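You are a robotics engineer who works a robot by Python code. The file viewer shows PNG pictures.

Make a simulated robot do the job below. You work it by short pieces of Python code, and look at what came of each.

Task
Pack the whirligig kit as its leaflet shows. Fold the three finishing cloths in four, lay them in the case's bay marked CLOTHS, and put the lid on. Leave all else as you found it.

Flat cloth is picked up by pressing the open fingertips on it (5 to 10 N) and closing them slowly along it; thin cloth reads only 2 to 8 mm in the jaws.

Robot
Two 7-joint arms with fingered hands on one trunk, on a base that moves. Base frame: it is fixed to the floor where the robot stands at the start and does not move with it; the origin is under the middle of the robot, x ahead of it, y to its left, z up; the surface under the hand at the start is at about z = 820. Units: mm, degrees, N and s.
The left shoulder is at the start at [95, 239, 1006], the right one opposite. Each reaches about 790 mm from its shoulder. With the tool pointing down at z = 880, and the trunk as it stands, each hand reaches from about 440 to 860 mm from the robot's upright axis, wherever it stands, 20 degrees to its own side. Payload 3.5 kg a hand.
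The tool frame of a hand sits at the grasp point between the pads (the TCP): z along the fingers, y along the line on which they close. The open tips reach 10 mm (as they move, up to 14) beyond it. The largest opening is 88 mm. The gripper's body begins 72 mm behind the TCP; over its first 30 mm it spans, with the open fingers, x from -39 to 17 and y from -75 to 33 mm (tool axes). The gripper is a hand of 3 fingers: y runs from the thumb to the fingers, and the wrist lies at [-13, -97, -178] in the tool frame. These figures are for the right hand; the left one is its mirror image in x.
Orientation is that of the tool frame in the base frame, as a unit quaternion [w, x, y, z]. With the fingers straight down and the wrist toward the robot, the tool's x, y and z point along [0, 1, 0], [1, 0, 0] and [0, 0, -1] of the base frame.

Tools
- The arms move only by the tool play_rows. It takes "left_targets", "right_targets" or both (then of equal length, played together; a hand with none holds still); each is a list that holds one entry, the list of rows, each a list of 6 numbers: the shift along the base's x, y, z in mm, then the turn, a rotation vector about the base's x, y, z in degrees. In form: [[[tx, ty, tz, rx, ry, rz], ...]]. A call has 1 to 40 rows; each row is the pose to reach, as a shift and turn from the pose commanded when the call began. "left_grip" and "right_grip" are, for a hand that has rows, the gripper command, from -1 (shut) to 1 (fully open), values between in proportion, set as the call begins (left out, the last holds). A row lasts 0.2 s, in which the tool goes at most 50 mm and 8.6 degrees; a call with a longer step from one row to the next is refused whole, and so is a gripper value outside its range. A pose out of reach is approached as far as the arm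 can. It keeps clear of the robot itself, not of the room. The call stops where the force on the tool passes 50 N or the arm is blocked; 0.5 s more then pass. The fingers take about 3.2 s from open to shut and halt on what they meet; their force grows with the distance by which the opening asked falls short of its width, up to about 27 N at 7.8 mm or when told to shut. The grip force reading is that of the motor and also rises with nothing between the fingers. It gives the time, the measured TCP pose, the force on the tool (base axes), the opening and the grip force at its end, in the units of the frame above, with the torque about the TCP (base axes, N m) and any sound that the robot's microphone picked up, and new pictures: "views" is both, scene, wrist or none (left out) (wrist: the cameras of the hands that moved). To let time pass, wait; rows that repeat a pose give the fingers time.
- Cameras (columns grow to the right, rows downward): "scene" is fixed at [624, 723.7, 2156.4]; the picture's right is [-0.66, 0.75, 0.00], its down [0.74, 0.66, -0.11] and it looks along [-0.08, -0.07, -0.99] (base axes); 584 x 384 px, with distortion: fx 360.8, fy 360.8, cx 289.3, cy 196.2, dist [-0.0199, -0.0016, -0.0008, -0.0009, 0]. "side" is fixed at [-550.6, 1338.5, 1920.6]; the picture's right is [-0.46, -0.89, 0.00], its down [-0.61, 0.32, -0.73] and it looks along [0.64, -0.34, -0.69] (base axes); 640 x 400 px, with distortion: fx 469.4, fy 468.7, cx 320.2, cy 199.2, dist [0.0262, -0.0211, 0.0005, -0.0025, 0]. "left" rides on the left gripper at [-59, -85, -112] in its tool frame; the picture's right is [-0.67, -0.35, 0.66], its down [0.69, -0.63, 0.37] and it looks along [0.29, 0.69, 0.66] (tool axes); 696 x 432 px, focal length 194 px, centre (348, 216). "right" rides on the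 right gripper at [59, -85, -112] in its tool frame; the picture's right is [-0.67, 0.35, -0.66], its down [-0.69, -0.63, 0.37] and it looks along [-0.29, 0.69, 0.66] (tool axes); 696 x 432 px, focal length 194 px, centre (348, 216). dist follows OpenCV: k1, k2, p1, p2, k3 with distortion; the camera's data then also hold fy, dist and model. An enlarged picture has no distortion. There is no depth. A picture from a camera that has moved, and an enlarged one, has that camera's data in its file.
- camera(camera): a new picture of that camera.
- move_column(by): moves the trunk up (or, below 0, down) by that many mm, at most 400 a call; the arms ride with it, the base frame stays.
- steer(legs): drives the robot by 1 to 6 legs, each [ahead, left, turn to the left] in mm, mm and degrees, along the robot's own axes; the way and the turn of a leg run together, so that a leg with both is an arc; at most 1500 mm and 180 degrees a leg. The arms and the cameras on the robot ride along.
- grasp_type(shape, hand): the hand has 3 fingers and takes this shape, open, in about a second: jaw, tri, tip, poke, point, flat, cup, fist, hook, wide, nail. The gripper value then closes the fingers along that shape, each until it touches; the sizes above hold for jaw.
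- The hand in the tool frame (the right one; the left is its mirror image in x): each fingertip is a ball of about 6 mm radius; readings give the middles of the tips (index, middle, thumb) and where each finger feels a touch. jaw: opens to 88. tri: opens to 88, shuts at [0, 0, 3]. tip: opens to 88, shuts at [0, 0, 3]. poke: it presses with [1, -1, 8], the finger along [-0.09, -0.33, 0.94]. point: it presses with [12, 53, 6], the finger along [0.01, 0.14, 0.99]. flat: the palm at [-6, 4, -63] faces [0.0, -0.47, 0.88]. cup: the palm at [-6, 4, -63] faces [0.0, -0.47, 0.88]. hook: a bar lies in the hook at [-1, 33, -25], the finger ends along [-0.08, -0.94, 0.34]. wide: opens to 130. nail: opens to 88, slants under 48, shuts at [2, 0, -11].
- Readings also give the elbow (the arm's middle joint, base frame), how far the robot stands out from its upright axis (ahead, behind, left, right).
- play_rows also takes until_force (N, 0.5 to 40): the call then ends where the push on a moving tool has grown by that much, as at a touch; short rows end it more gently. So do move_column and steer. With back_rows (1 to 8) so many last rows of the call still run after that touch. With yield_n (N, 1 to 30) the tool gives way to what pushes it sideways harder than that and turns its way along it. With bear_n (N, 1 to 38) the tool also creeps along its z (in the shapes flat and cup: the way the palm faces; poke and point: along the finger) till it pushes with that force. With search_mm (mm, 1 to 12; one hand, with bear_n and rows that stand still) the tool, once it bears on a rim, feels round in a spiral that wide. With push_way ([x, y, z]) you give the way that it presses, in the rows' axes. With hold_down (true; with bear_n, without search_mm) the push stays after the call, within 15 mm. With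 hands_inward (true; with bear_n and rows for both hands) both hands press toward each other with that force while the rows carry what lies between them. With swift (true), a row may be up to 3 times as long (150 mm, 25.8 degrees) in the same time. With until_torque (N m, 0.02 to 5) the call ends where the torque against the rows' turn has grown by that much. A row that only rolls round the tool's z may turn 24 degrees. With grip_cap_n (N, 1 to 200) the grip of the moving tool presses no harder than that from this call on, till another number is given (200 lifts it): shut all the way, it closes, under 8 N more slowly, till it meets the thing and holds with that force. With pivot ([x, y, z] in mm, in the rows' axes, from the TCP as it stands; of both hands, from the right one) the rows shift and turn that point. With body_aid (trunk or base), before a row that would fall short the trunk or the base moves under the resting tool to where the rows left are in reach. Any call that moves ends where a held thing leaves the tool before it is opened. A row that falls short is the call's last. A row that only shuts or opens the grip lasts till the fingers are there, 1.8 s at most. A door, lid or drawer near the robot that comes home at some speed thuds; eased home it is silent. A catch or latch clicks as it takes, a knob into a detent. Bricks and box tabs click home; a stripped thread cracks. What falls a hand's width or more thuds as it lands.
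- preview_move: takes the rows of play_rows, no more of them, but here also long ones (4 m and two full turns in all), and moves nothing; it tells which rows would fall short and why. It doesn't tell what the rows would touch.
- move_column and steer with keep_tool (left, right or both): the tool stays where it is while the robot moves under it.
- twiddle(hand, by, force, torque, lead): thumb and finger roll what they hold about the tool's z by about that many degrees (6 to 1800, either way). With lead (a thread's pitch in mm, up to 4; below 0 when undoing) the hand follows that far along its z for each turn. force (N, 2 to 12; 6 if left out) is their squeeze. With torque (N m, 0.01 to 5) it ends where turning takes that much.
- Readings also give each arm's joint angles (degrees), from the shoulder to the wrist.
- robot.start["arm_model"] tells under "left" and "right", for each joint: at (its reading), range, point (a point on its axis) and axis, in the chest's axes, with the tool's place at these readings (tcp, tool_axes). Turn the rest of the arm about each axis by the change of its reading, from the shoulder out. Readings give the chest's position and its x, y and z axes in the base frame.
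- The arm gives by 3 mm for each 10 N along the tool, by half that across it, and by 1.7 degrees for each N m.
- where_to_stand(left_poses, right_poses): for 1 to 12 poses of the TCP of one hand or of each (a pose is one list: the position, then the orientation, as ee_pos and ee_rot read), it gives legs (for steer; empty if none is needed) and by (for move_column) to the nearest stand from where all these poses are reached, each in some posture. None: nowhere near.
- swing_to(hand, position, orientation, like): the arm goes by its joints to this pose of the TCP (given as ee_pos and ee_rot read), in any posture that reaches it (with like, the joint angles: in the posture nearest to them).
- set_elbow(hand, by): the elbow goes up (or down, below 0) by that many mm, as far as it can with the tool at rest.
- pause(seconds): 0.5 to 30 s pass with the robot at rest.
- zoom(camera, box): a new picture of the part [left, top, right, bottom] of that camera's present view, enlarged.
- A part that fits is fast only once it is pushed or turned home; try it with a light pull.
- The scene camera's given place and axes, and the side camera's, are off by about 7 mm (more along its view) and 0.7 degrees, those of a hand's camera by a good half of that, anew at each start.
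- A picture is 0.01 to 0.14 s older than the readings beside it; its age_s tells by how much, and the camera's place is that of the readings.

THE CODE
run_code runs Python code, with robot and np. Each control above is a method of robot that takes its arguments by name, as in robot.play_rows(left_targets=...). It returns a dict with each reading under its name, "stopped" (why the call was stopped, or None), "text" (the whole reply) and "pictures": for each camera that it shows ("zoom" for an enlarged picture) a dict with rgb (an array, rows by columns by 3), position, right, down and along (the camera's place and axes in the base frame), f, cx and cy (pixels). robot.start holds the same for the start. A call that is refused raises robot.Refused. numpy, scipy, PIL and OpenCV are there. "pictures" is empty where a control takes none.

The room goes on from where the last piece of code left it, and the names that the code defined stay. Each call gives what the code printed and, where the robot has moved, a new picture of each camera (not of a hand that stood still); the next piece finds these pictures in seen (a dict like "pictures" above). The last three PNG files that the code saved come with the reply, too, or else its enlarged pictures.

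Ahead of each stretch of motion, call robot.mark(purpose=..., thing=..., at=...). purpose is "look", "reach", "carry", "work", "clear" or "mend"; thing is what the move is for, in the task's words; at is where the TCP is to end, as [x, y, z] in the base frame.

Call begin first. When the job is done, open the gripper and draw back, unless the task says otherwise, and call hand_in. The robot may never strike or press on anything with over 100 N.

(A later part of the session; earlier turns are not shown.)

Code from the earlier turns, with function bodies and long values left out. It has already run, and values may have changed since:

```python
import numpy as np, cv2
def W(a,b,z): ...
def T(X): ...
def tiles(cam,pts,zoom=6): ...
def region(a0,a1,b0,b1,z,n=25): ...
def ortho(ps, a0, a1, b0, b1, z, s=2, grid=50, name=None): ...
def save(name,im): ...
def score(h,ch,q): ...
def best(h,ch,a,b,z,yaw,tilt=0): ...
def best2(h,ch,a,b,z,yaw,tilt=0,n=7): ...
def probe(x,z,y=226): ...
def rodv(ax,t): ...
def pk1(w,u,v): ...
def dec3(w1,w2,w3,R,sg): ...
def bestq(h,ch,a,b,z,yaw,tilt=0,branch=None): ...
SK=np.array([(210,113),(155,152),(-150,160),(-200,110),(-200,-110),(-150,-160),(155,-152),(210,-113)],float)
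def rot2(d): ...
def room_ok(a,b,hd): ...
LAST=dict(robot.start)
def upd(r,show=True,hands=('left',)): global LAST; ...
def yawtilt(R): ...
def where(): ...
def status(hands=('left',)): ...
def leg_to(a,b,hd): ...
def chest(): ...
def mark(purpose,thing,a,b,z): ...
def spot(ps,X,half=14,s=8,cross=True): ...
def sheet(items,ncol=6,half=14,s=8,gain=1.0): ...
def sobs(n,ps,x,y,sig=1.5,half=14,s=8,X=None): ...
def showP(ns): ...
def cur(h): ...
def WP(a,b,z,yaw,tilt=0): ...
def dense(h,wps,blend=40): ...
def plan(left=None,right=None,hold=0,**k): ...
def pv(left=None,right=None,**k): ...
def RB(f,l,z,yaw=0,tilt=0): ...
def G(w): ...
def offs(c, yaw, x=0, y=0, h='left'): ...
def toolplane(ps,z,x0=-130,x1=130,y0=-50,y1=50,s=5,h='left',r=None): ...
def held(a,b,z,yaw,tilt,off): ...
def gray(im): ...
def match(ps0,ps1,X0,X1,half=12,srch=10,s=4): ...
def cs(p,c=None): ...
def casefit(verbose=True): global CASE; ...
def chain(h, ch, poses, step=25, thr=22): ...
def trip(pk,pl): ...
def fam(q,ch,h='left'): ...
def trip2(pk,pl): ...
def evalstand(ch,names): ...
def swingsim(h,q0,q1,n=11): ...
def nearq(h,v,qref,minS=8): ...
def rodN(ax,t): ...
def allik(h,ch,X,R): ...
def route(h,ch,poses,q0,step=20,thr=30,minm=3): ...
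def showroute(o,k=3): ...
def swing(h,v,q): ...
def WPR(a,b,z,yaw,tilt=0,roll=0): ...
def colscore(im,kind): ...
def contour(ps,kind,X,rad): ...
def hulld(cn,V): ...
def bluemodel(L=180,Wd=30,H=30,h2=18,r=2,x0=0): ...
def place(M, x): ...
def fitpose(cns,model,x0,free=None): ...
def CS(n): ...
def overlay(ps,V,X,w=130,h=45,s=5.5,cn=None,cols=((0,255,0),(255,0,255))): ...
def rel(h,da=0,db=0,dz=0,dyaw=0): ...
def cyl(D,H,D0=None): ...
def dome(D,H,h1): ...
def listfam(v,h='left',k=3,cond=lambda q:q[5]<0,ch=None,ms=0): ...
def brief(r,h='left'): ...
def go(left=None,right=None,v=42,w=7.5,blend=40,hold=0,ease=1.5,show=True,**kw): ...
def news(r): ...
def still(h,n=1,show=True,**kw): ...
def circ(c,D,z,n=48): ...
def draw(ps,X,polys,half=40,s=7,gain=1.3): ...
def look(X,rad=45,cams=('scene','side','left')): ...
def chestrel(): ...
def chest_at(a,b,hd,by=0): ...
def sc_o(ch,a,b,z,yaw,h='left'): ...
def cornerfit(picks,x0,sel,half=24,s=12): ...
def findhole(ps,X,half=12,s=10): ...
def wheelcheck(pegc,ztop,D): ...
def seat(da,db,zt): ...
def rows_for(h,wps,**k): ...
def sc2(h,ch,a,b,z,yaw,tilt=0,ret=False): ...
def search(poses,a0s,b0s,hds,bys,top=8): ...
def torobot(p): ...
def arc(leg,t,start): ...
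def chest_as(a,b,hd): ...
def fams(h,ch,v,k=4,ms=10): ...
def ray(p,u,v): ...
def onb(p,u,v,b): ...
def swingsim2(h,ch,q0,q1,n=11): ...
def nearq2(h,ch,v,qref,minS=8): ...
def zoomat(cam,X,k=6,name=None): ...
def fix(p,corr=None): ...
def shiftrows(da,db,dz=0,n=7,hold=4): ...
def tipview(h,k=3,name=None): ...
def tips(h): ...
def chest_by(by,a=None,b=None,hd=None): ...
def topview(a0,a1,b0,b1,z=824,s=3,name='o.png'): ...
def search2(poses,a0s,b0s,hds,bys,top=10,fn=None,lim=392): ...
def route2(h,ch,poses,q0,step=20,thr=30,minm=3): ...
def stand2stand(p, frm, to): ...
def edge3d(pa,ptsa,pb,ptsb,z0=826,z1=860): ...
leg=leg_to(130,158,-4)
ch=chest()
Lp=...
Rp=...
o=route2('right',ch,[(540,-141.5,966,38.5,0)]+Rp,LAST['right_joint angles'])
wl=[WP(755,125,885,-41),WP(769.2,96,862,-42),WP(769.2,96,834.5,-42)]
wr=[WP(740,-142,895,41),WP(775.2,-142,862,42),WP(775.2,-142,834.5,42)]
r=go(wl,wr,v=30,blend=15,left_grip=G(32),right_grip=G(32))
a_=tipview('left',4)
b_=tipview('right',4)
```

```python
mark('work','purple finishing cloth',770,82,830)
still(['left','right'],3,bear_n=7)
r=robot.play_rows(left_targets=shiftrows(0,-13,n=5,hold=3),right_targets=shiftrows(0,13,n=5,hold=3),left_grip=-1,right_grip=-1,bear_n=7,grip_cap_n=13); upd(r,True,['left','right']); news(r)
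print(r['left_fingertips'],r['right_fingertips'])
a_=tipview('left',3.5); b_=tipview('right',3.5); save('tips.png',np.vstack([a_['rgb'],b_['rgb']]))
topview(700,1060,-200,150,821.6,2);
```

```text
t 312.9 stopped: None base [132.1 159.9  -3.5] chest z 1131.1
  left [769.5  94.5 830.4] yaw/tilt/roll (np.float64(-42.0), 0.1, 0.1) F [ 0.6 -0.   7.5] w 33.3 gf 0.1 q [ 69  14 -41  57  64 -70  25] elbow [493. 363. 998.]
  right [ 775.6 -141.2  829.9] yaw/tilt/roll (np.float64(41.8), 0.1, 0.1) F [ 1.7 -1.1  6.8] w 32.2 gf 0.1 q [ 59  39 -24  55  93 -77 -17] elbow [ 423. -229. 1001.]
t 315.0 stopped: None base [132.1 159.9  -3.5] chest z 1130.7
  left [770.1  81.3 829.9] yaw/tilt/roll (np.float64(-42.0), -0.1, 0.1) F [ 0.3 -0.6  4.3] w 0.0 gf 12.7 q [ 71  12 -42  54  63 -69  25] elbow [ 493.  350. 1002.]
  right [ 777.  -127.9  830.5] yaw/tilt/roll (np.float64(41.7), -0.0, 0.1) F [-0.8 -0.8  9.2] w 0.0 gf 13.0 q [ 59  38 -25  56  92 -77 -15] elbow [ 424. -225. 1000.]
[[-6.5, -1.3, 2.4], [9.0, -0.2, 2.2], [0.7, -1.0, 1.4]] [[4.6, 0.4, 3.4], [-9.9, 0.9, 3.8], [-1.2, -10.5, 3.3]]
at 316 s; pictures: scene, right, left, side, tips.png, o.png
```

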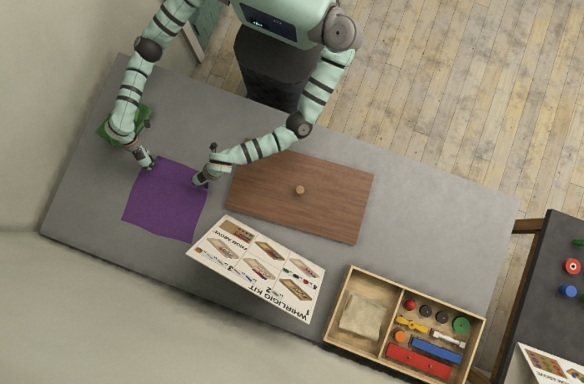

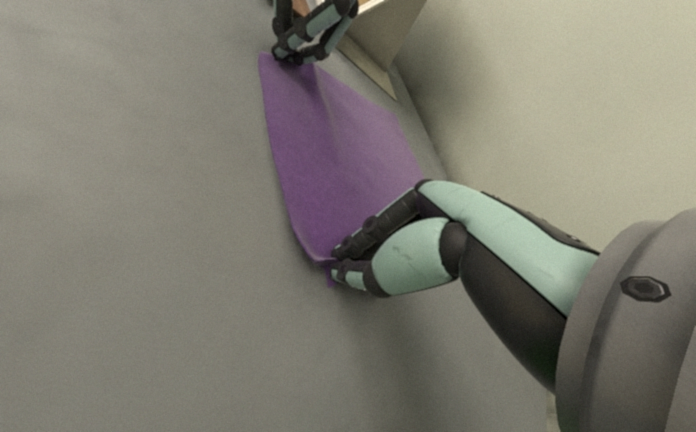

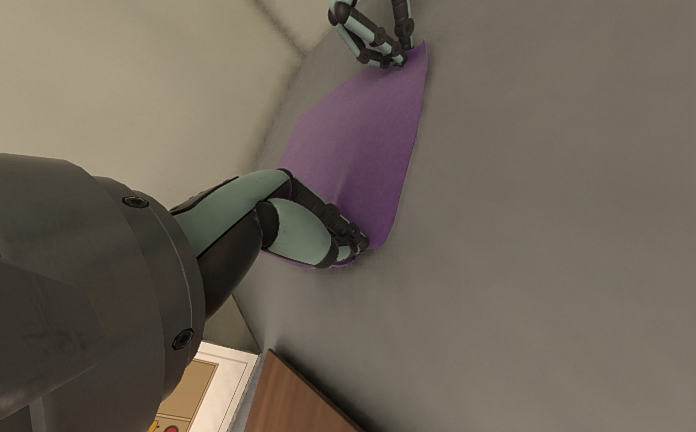

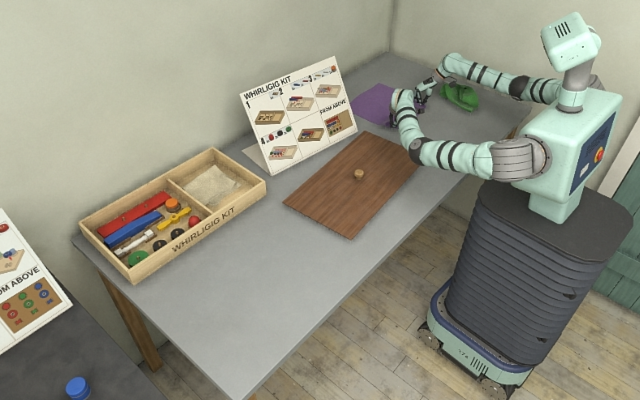

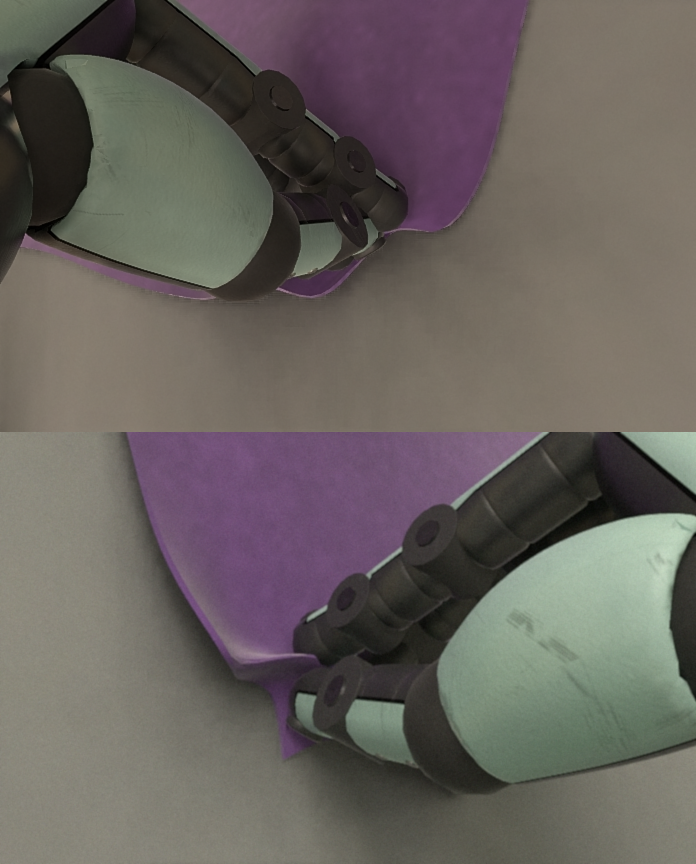

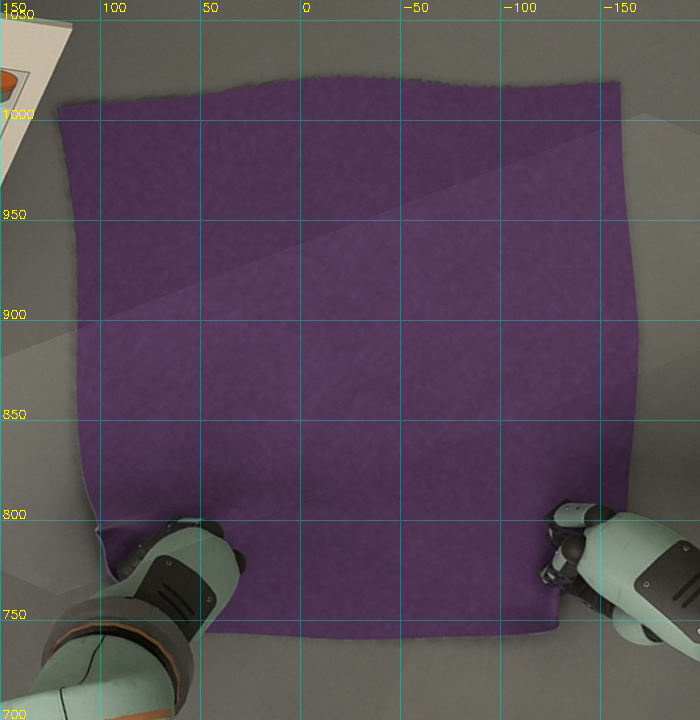

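```python
mark('work','purple finishing cloth',545,108,930)
r=go([WP(755,83,850,-42),WP(720,87,866,-42)],[WP(762,-126,850,42),WP(725,-122,866,42)],v=20,blend=15)
print(r['left_fingertips'],r['right_fingertips'])
a_=tipview('left',2.5); b_=tipview('right',2.5); save('tips.png',np.vstack([a_['rgb'],b_['rgb']]))
topview(660,1020,-200,160,821.6,2);
```

```text
t 317.0 stopped: None base [132.1 159.9  -3.5] chest z 1130.7
  left [720.   87.8 863.2] yaw/tilt/roll (np.float64(-41.9), -0.2, 0.1) F [ 0.7 -0.7 -2.1] w 0.0 gf 2.6 q [ 66  18 -42  78  64 -83  41] elbow [487. 390. 985.]
  right [ 724.2 -122.9  861.7] yaw/tilt/roll (np.float64(42.2), 0.0, 0.0) F [ 0.  -0.5  1. ] w 0.0 gf 13.3 q [ 51  47 -25  80  94 -81   0] elbow [ 384. -271.  993.]
[[-5.1, -0.2, 1.2], [9.8, 2.2, 3.2], [2.5, -1.9, 0.7]] [[5.9, -0.2, 3.1], [-8.2, 0.9, 4.1], [-0.1, -10.2, 3.3]]
at 317 s; pictures: scene, right, left, side, tips.png, o.png
```

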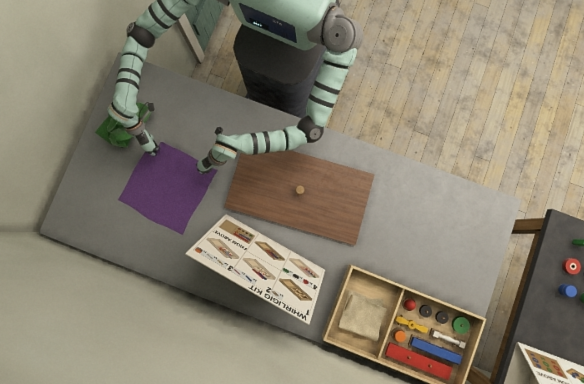

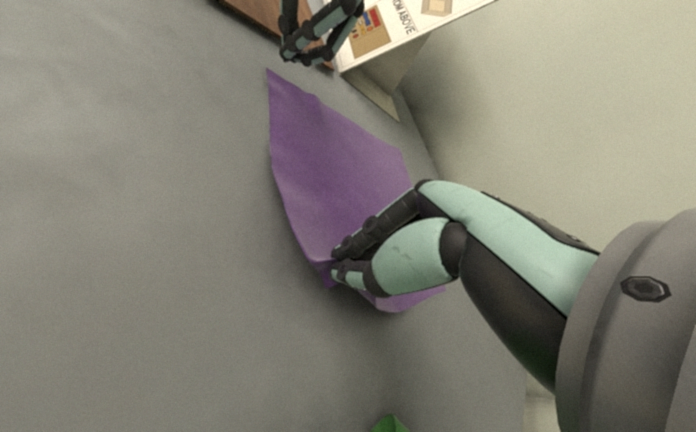

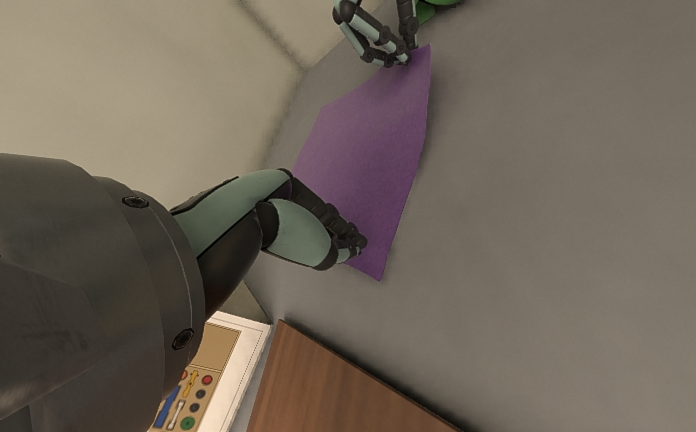

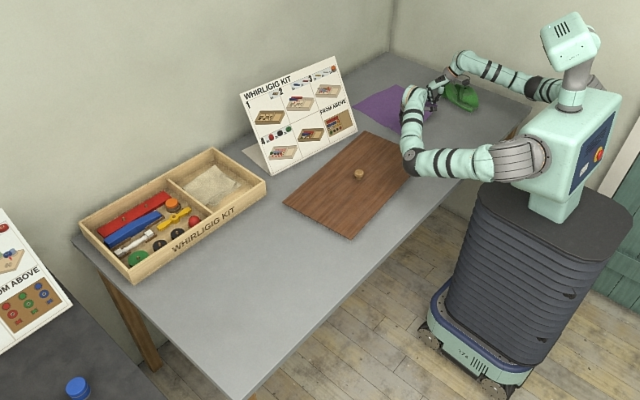

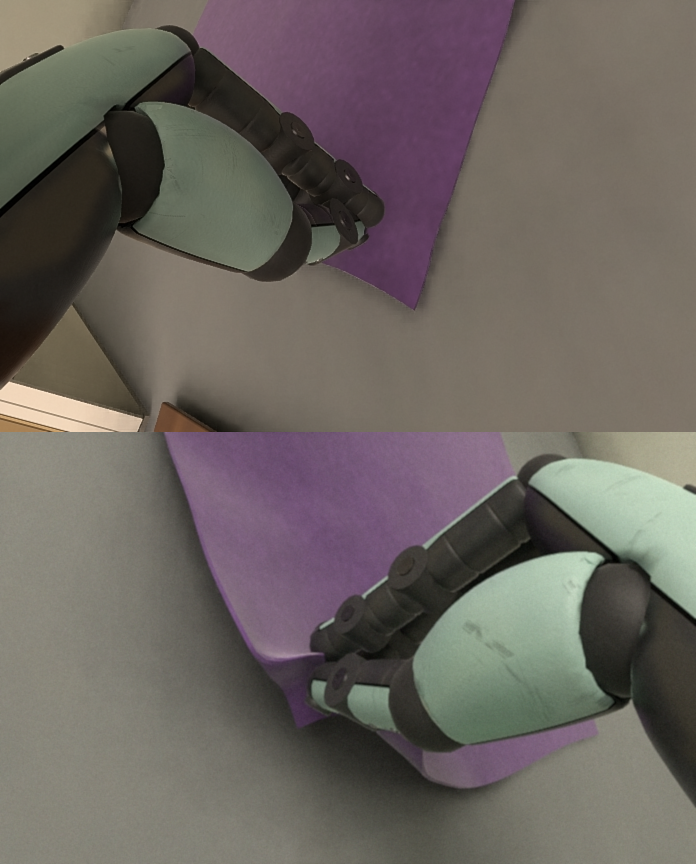

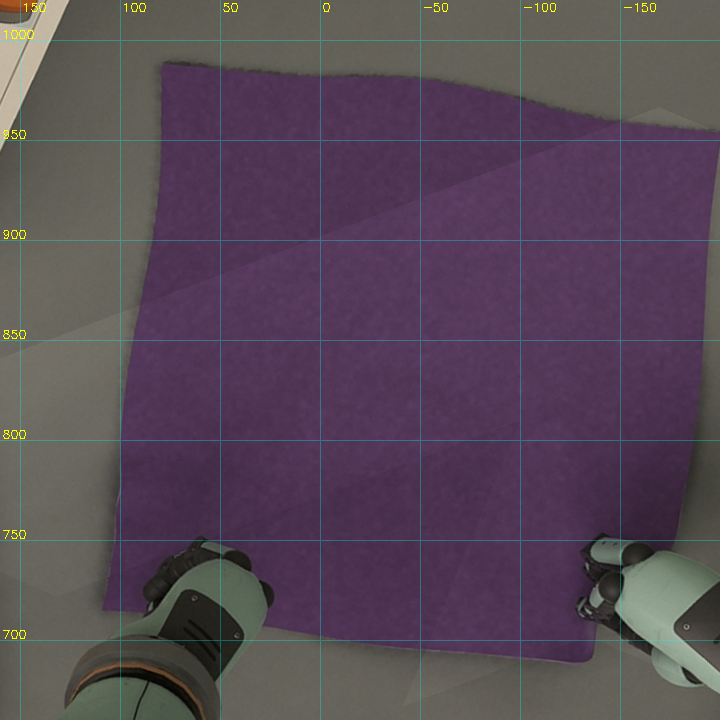

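```python
mark('mend','purple finishing cloth',740,81,830)
still('left',4,left_grip=G(40),show=False)
r=go([WP(738,82,850,-46),WP(740.3,81,834.5,-46)],None,v=12,blend=6); print(tips('left'))
still('left',3,bear_n=7)
save('t1.png',tipview('left',3.5)['rgb'])
r=robot.play_rows(left_targets=shiftrows(0,-18,n=8,hold=6),left_grip=-1,bear_n=7,grip_cap_n=7); upd(r,True,['left','right']); news(r)
print(r['left_fingertips'],r['right_fingertips'])
save('t2.png',tipview('left',3.5)['rgb']); zoomat('right',cur('left')[0],6,'t3.png');
```

```text
t 320.3 stopped: None base [132.1 159.9  -3.5] chest z 1130.7
  left [740.7  80.9 834.7] yaw/tilt/roll (np.float64(-45.6), -0.1, -0.2) F [ 0.4 -1.3 -1.1] w 40.3 gf 0.0 q [ 67  15 -42  66  65 -74  28] elbow [487. 373. 986.]
[[755.1  59.4 831. ]
 [764.9  68.  832. ]
 [721.6 100.  832.5]]
t 321.4 stopped: None base [132.1 159.9  -3.5] chest z 1130.9
  left [740.   80.8 830.6] yaw/tilt/roll (np.float64(-46.1), 0.2, -0.3) F [ 0.5 -1.7 11.8] w 40.3 gf 0.1 q [ 66  14 -42  65  65 -73  26] elbow [486. 372. 985.]
t 324.6 stopped: None base [132.1 159.9  -3.5] chest z 1130.7
  left [740.2  62.5 831.1] yaw/tilt/roll (np.float64(-46.2), 0.0, -0.2) F [ 0.6 -1.1  6.6] w 0.0 gf 6.9 q [ 68  12 -42  62  64 -72  27] elbow [488. 355. 990.]
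  right [ 724.1 -122.6  861.4] yaw/tilt/roll (np.float64(42.2), 0.0, 0.0) F [-0.3 -0.8  0.5] w 0.0 gf 13.6 q [ 51  47 -25  80  94 -81   0] elbow [ 384. -271.  993.]
[[-6.2, -0.9, 1.7], [9.9, 0.8, 3.4], [1.5, -9.8, 2.6]] [[8.2, -1.7, 1.7], [-8.2, 0.9, 4.1], [-0.1, -10.2, 3.3]]
at 325 s; pictures: scene, left, side, t1.png, t2.png, t3.png
```

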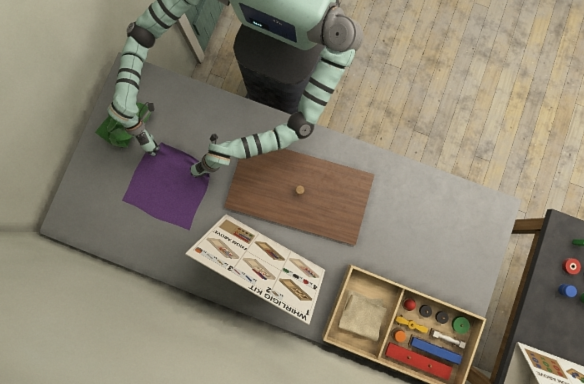

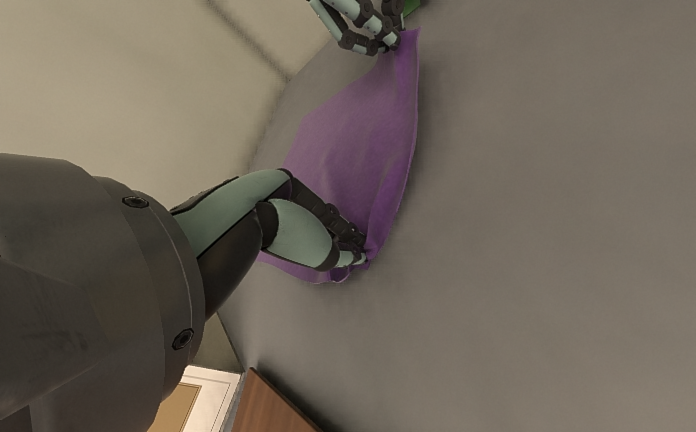

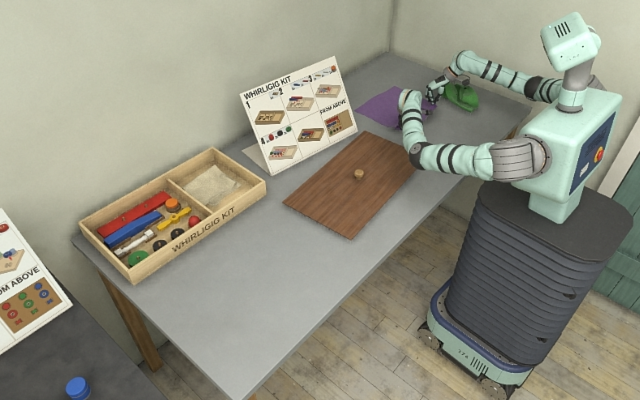

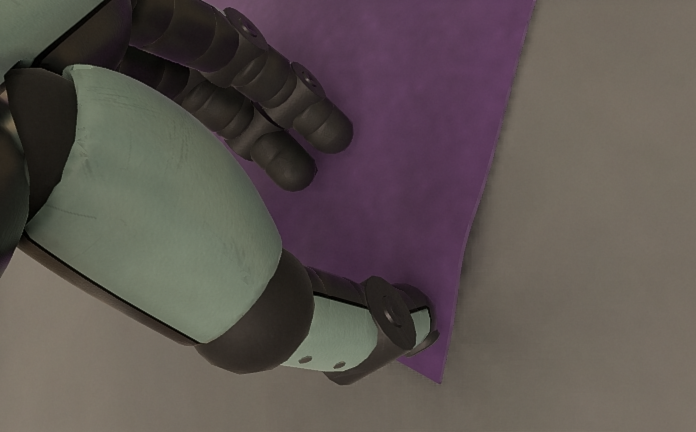

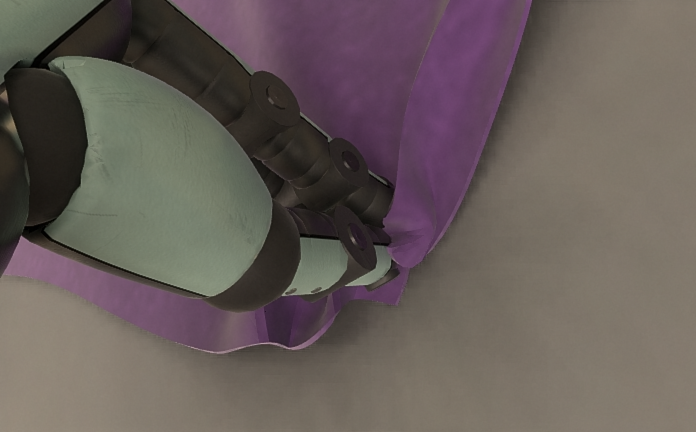

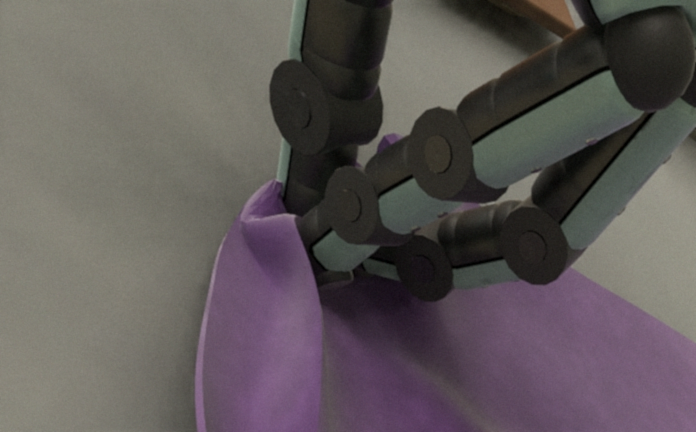

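```python
wl=[WP(722,70,860,-45),WP(620,98,880,-43),WP(492,110,900,-42),WP(495,110,922,-41),WP(545,110,932,-33,-5)]
wr=[WP(712,-122,866,42),WP(613,-102,880,42),WP(486,-92,900,42),WP(489,-92,922,41),WP(545,-92,932,33,-5)]
pv(wl,wr,v=26,blend=15)
mark('work','purple finishing cloth',545,110,932)
r=go(wl,wr,v=26,blend=15,grip_cap_n=7)
print(r['left_fingertips'],r['right_fingertips'])
topview(460,760,-200,190,821.6,2.5);
```

```text
15 rows: every row is in reach
t 328.6 stopped: None base [132.1 159.9  -3.5] chest z 1131.1
  left [545.  110.5 929.6] yaw/tilt/roll (np.float64(-32.9), -5.0, -0.1) F [ 0.3 -1.8 -1.5] w 0.0 gf 7.2 q [  63   23  -46  120   86 -130   99] elbow [481. 419. 979.]
  right [545.2 -92.5 931.8] yaw/tilt/roll (np.float64(33.0), -5.0, -0.2) F [-1.9 -0.2  0.1] w 0.0 gf 7.5 q [ 38  71 -22 130  96 -88  48] elbow [ 297. -356. 1054.]
[[-5.8, 0.5, 3.2], [9.9, 0.8, 3.4], [0.8, -6.3, 4.1]] [[4.5, 0.9, 3.7], [-9.4, 1.8, 4.2], [-0.8, -9.5, 3.0]]
at 329 s; pictures: scene, right, left, side, o.png
```

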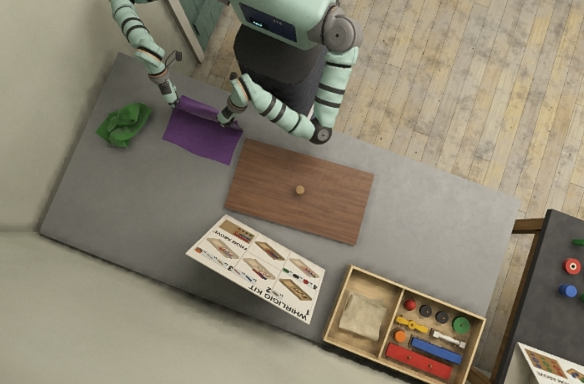

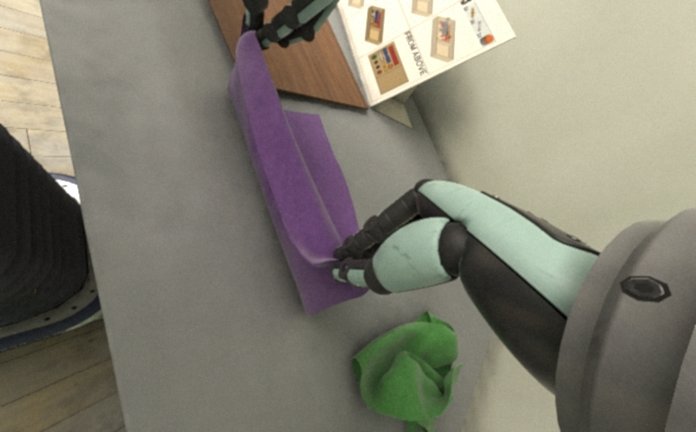

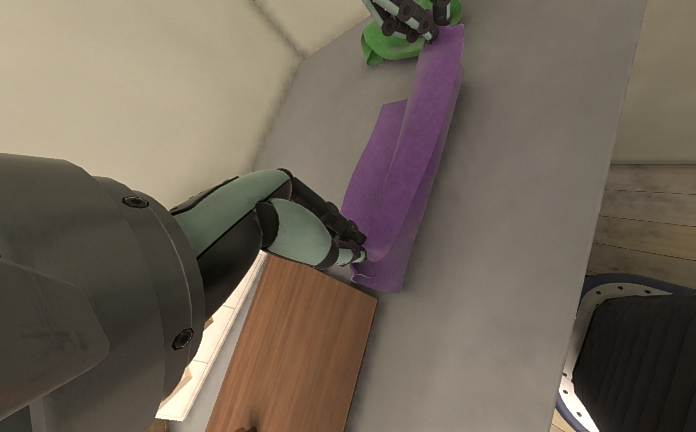

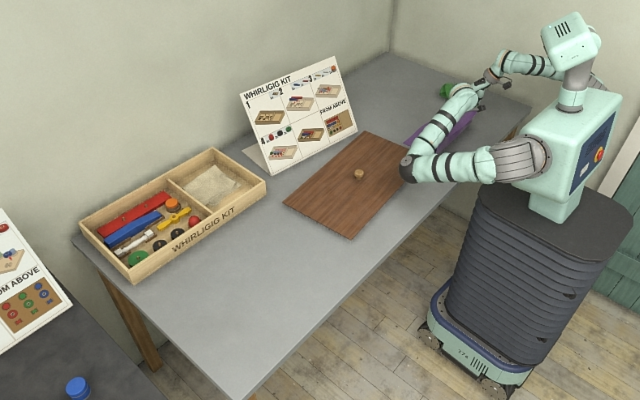

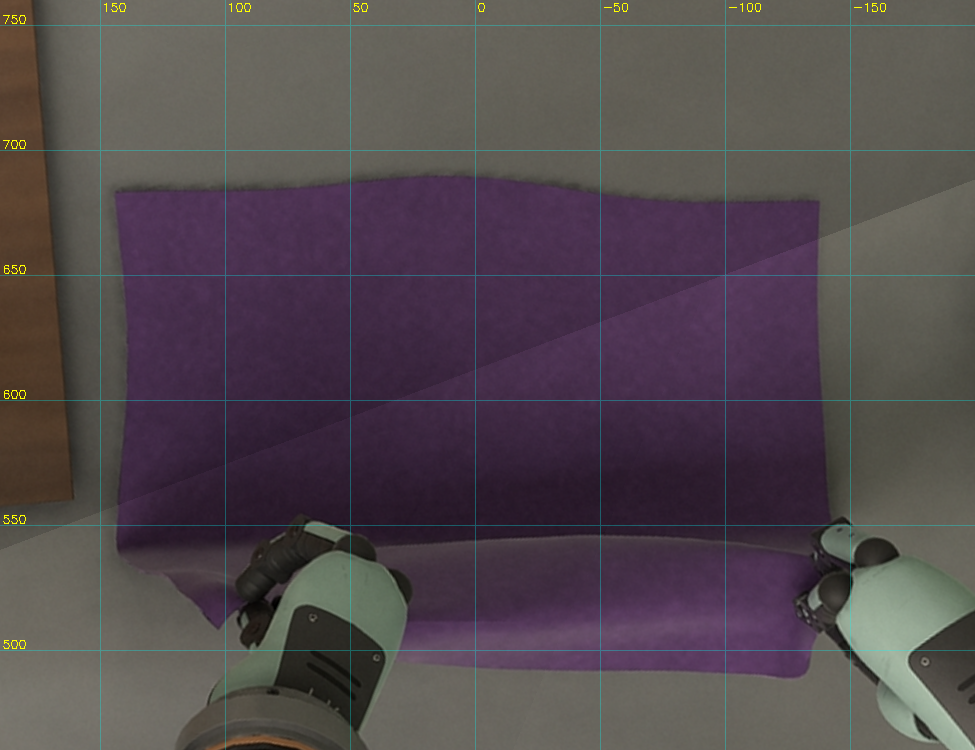

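```python
wl=[WP(608,107,895,-25,-22),WP(643,106,853,-20,-34)]
wr=[WP(610,-96,895,25,-22),WP(646,-97,853,20,-34)]
print(bestq('left',chest(),643,106,853,-20,-34)[0],bestq('right',chest(),646,-97,853,20,-34)[0])
pv(wl,wr,v=22,blend=25)
mark('work','purple finishing cloth',643,106,853)
r=go(wl,wr,v=22,blend=25)
print(r['left_fingertips'],r['right_fingertips'])
a_=tipview('left',1.6); b_=tipview('right',1.6); save('tips.png',np.vstack([a_['rgb'],b_['rgb']]))
topview(500,720,-200,190,821.6,2.5);
```

```text
44.96933235111047 55.78151564062233
8 rows: every row is in reach
t 330.6 stopped: None base [132.1 159.9  -3.5] chest z 1131.2
  left [642.6 106.1 852.5] yaw/tilt/roll (np.float64(-19.8), -34.0, 0.2) F [-0.5 -1.8 -1.3] w 0.0 gf 6.7 q [  73   11  -44   66   94 -125   82] elbow [ 496.  343. 1011.]
  right [645.6 -97.4 852.3] yaw/tilt/roll (np.float64(20.0), -34.0, 0.2) F [ 0.8 -0.7  1.5] w 0.0 gf 6.6 q [  65   49  -50   83  107 -111   55] elbow [ 423. -259. 1046.]
[[-5.8, 0.5, 3.2], [9.9, 0.8, 3.4], [0.8, -6.3, 4.1]] [[4.7, 2.3, 2.9], [-9.4, 1.8, 4.2], [-0.8, -9.5, 3.0]]
at 332 s; pictures: scene, right, left, side, tips.png, o.png
```

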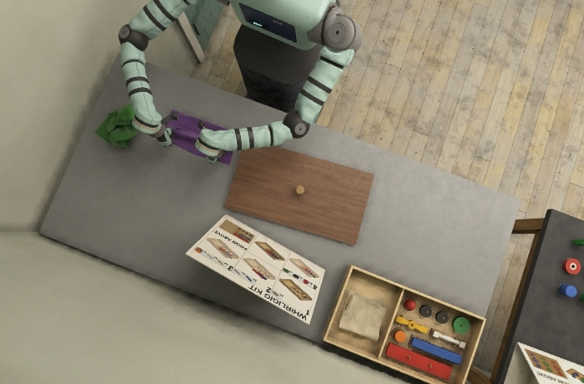

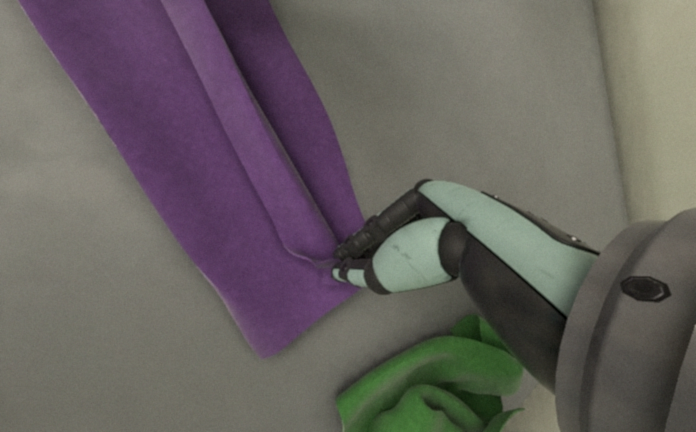

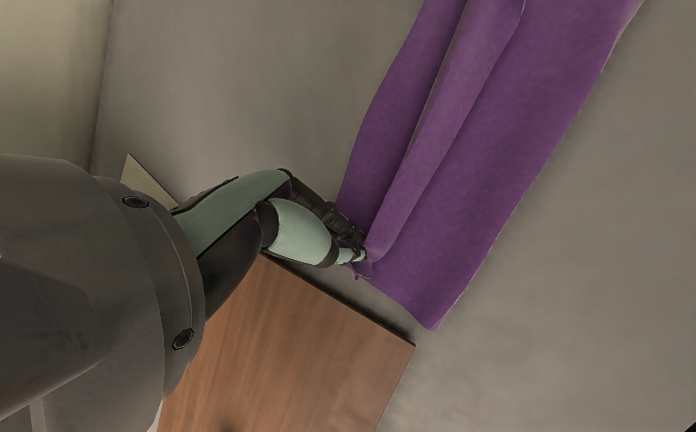

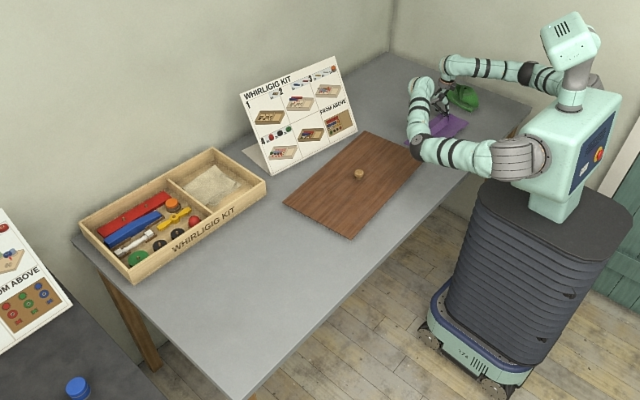

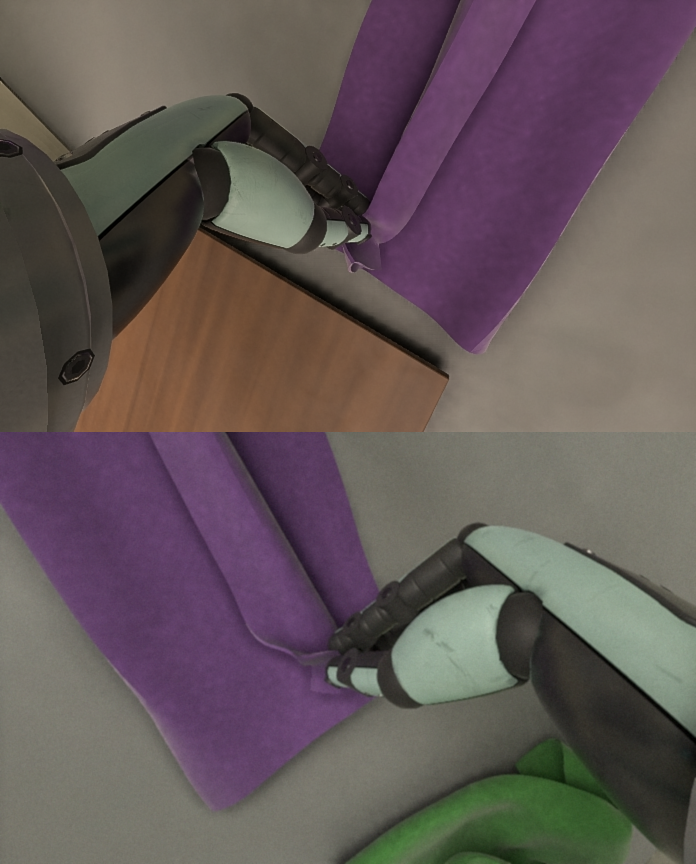

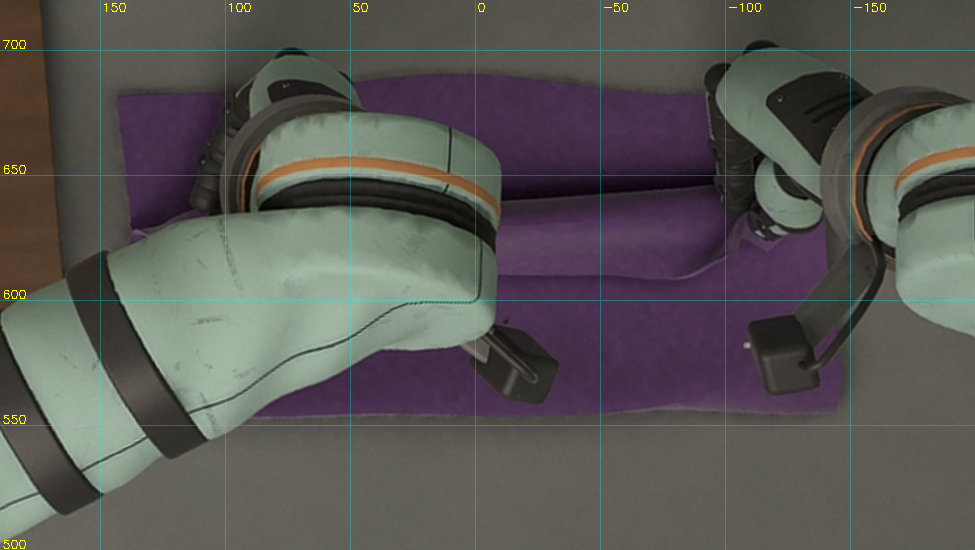

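```python
mark('clear','purple finishing cloth',660,106,857)
def laterows(da,db,dz,wait,n,hold=0):
    d=W(da,db,float(dz)); return [[[float(x) for x in d*np.clip((i+1-wait)/n,0,1)]+[0,0,0] for i in range(wait+n+hold)]]
r=robot.play_rows(left_targets=laterows(22,0,8,3,4),right_targets=laterows(22,0,8,3,4),left_grip=G(40),right_grip=G(40)); upd(r,True,['left','right'])
a_=tipview('left',1.3); b_=tipview('right',1.3); save('tips.png',np.vstack([a_['rgb'],b_['rgb']]))
topview(500,720,-200,190,821.6,2.5);
```

```text
t 334.6 stopped: None base [132.1 159.9  -3.5] chest z 1131.2
  left [665.4 106.  860.2] yaw/tilt/roll (np.float64(-19.9), -33.9, 0.2) F [-1.7 -1.4 -2.6] w 39.5 gf 0.1 q [  76    9  -42   59   92 -123   77] elbow [ 499.  330. 1026.]
  right [668.2 -96.6 860.8] yaw/tilt/roll (np.float64(20.1), -33.9, 0.3) F [-0.7 -1.6  1.5] w 39.2 gf 0.0 q [  68   46  -49   76  107 -112   52] elbow [ 437. -244. 1052.]
at 335 s; pictures: scene, right, left, side, tips.png, o.png
```

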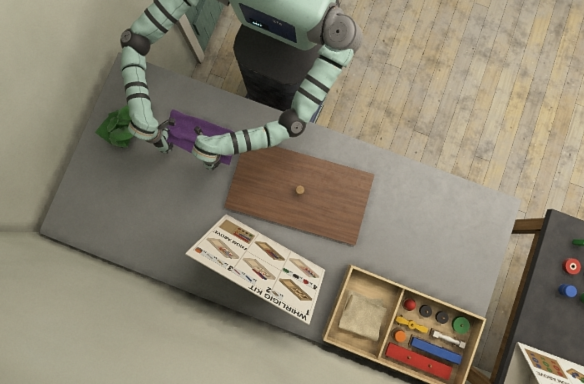

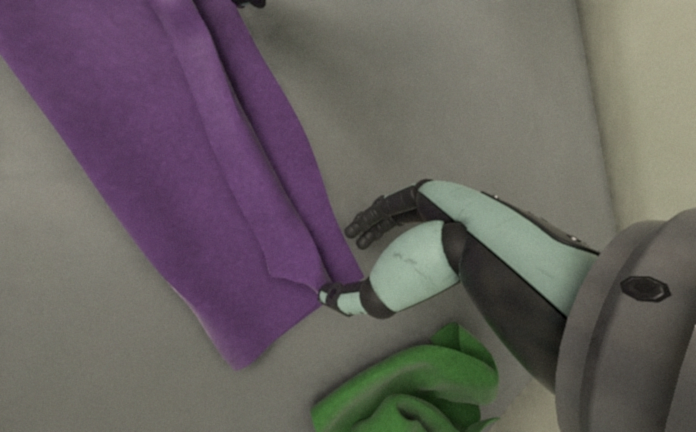

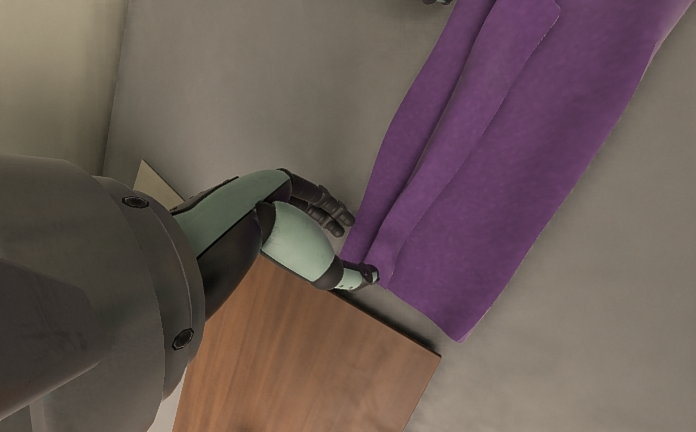

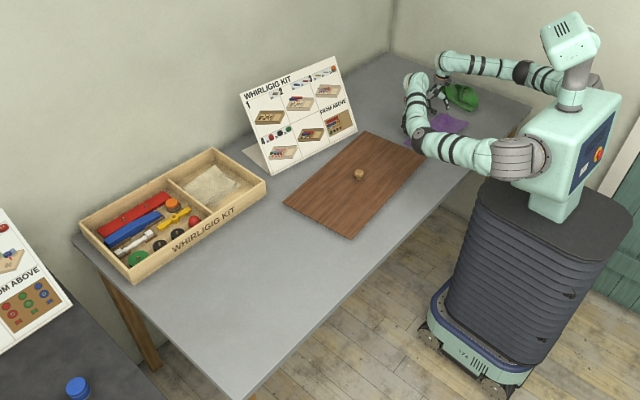

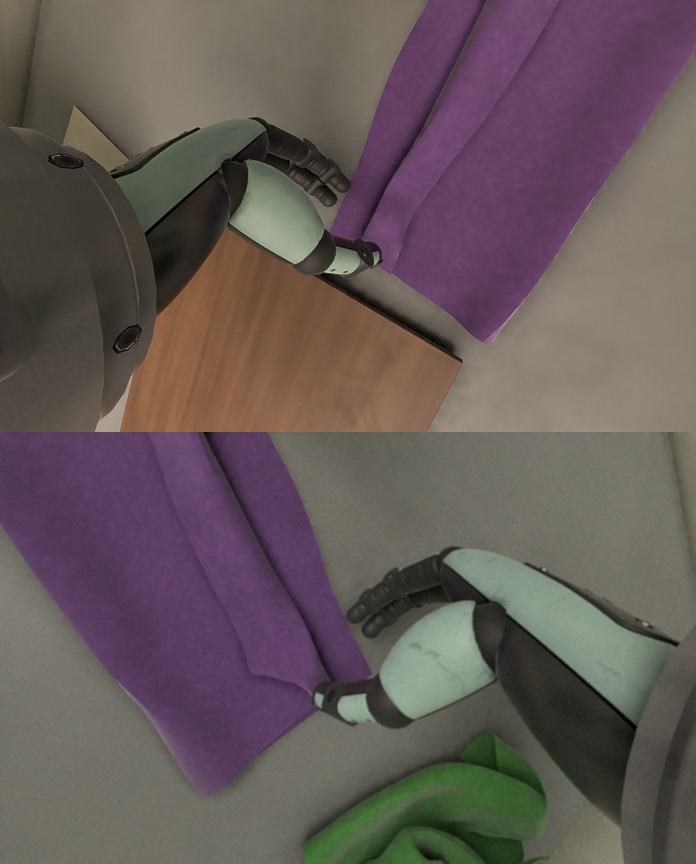

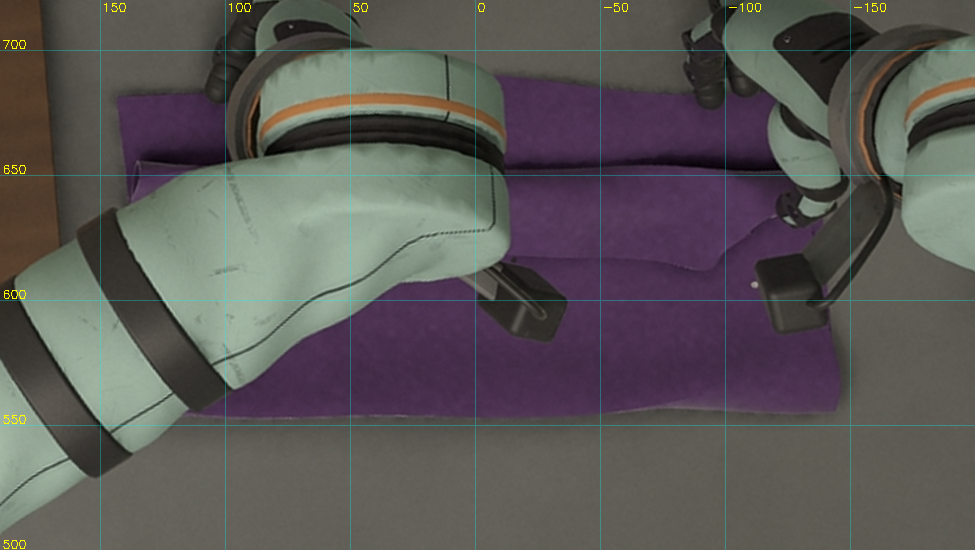

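```python
def bright(im,g=1.8): return np.clip(im.astype(float)*g,0,255).astype(np.uint8)
a_=zoomat('left',W(635,100,826.),4); b_=zoomat('right',W(635,-100,826.),4); a2=zoomat('left',W(635,-60,826.),5); b2=zoomat('right',W(635,40,826.),5)
save('t1.png',bright(np.vstack([a_['rgb'],b_['rgb']]))); save('t2.png',bright(np.vstack([a2['rgb'],b2['rgb']])))
L_=tiles('left',region(540,700,-150,150,825),3); R_=tiles('right',region(540,700,-150,150,825),3)
save('t3.png',bright(np.vstack([ortho(L_,540,700,-160,160,825,s=3,grid=50),ortho(R_,540,700,-160,160,825,s=3,grid=50)])))
```

```text
at 335 s; pictures: t1.png, t2.png, t3.png
```

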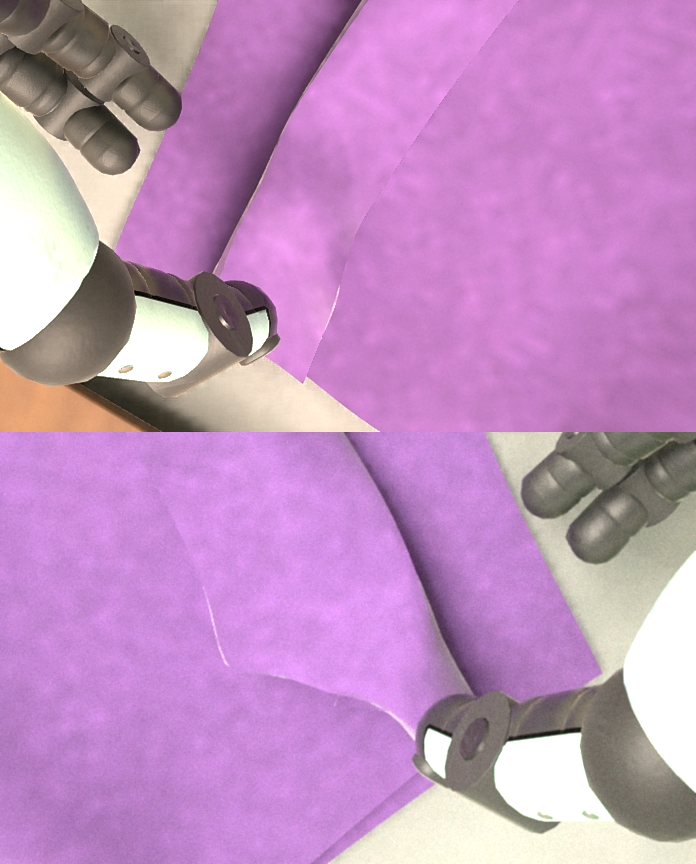

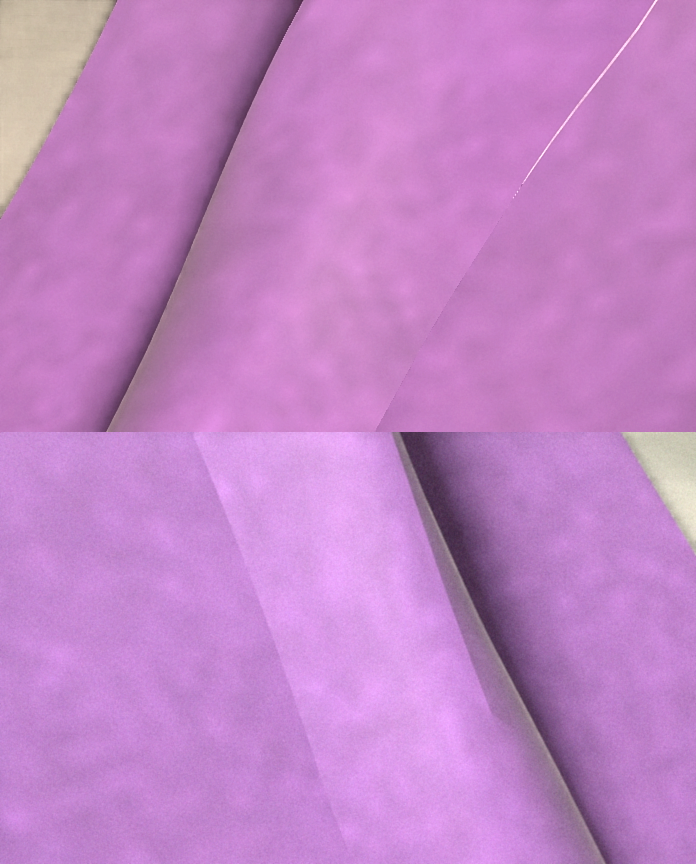

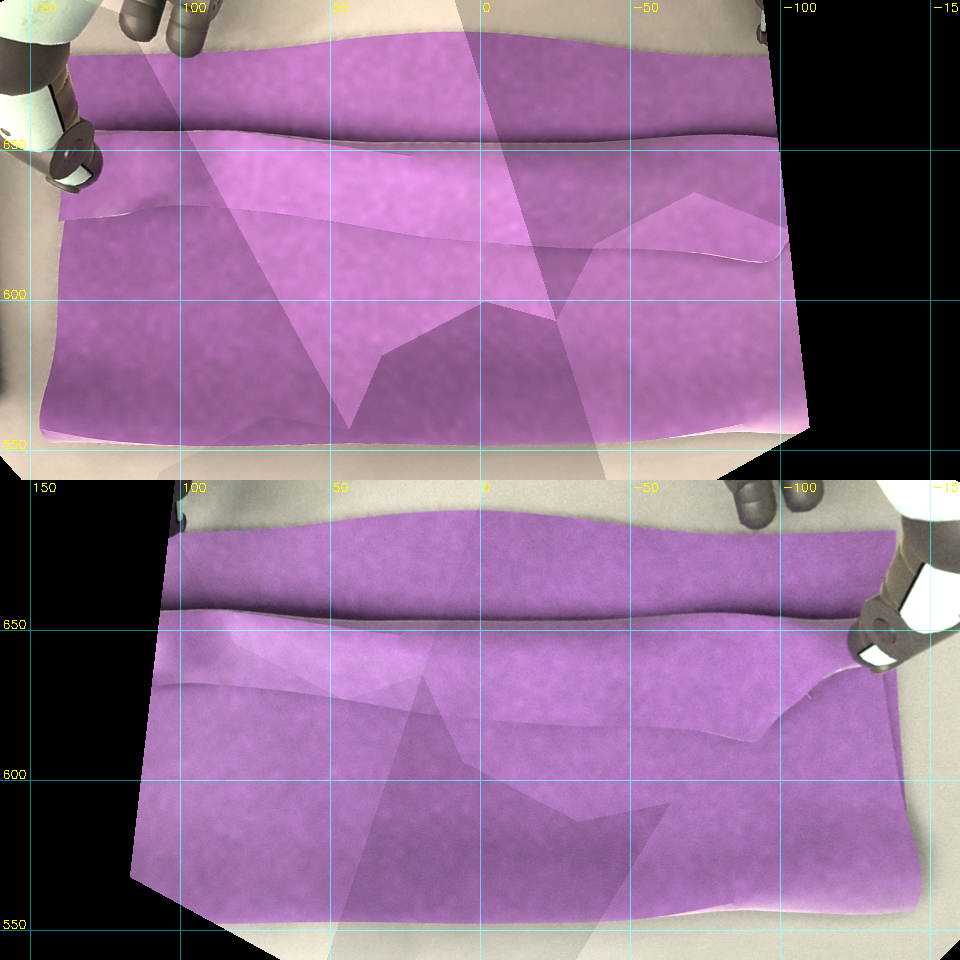

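```python
wl=[WP(650,98,872,-12,-16),WP(624,92,856,-3,1),WP(624,92,835,-3,1)]
wr=[WP(645,-90,872,12,-16),WP(608.5,-84,856,3,1),WP(608.5,-84,835,3,1)]
pv(wl,wr,v=22,blend=10)
mark('mend','purple finishing cloth',624,92,831)
r=go(wl,wr,v=22,blend=10,left_grip=G(13),right_grip=G(13))
still(['left','right'],3,bear_n=5)
print(tips('left'),tips('right'))
a_=tipview('left',3); b_=tipview('right',3); save('tips.png',bright(np.vstack([a_['rgb'],b_['rgb']]),1.5))
```

```text
8 rows: every row is in reach
t 336.6 stopped: None base [132.1 159.9  -3.5] chest z 1130.7
  left [623.9  92.  835.5] yaw/tilt/roll (np.float64(-3.2), 1.1, -0.1) F [ 0.7 -0.5 -0.9] w 14.0 gf 0.0 q [  60   16  -56   99   55 -119  113] elbow [465. 386. 952.]
  right [608.2 -84.6 834.1] yaw/tilt/roll (np.float64(2.9), 0.8, -0.2) F [ 1.1 -0.7  1.4] w 15.1 gf 0.0 q [ 39  59 -40 121  59 -87  81] elbow [ 322. -320.  995.]
t 337.7 stopped: None base [132.1 159.9  -3.5] chest z 1130.8
  left [624.1  92.  831.8] yaw/tilt/roll (np.float64(-3.2), 1.1, -0.2) F [1.7 0.7 4.4] w 14.3 gf 0.0 q [  60   16  -56   98   54 -118  112] elbow [464. 387. 951.]
  right [607.8 -85.  831.8] yaw/tilt/roll (np.float64(2.9), 0.8, -0.3) F [ 1.3 -0.6  1.6] w 12.9 gf 0.1 q [ 39  58 -40 121  58 -87  80] elbow [ 321. -320.  994.]
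[[635.7  86.4 829.3]
 [636.9 100.7 829. ]
 [611.4  92.6 830. ]] [[615.8 -79.2 829.9]
 [618.9 -93.6 830.3]
 [600.8 -85.  831.5]]
at 338 s; pictures: scene, right, left, side, tips.png
```

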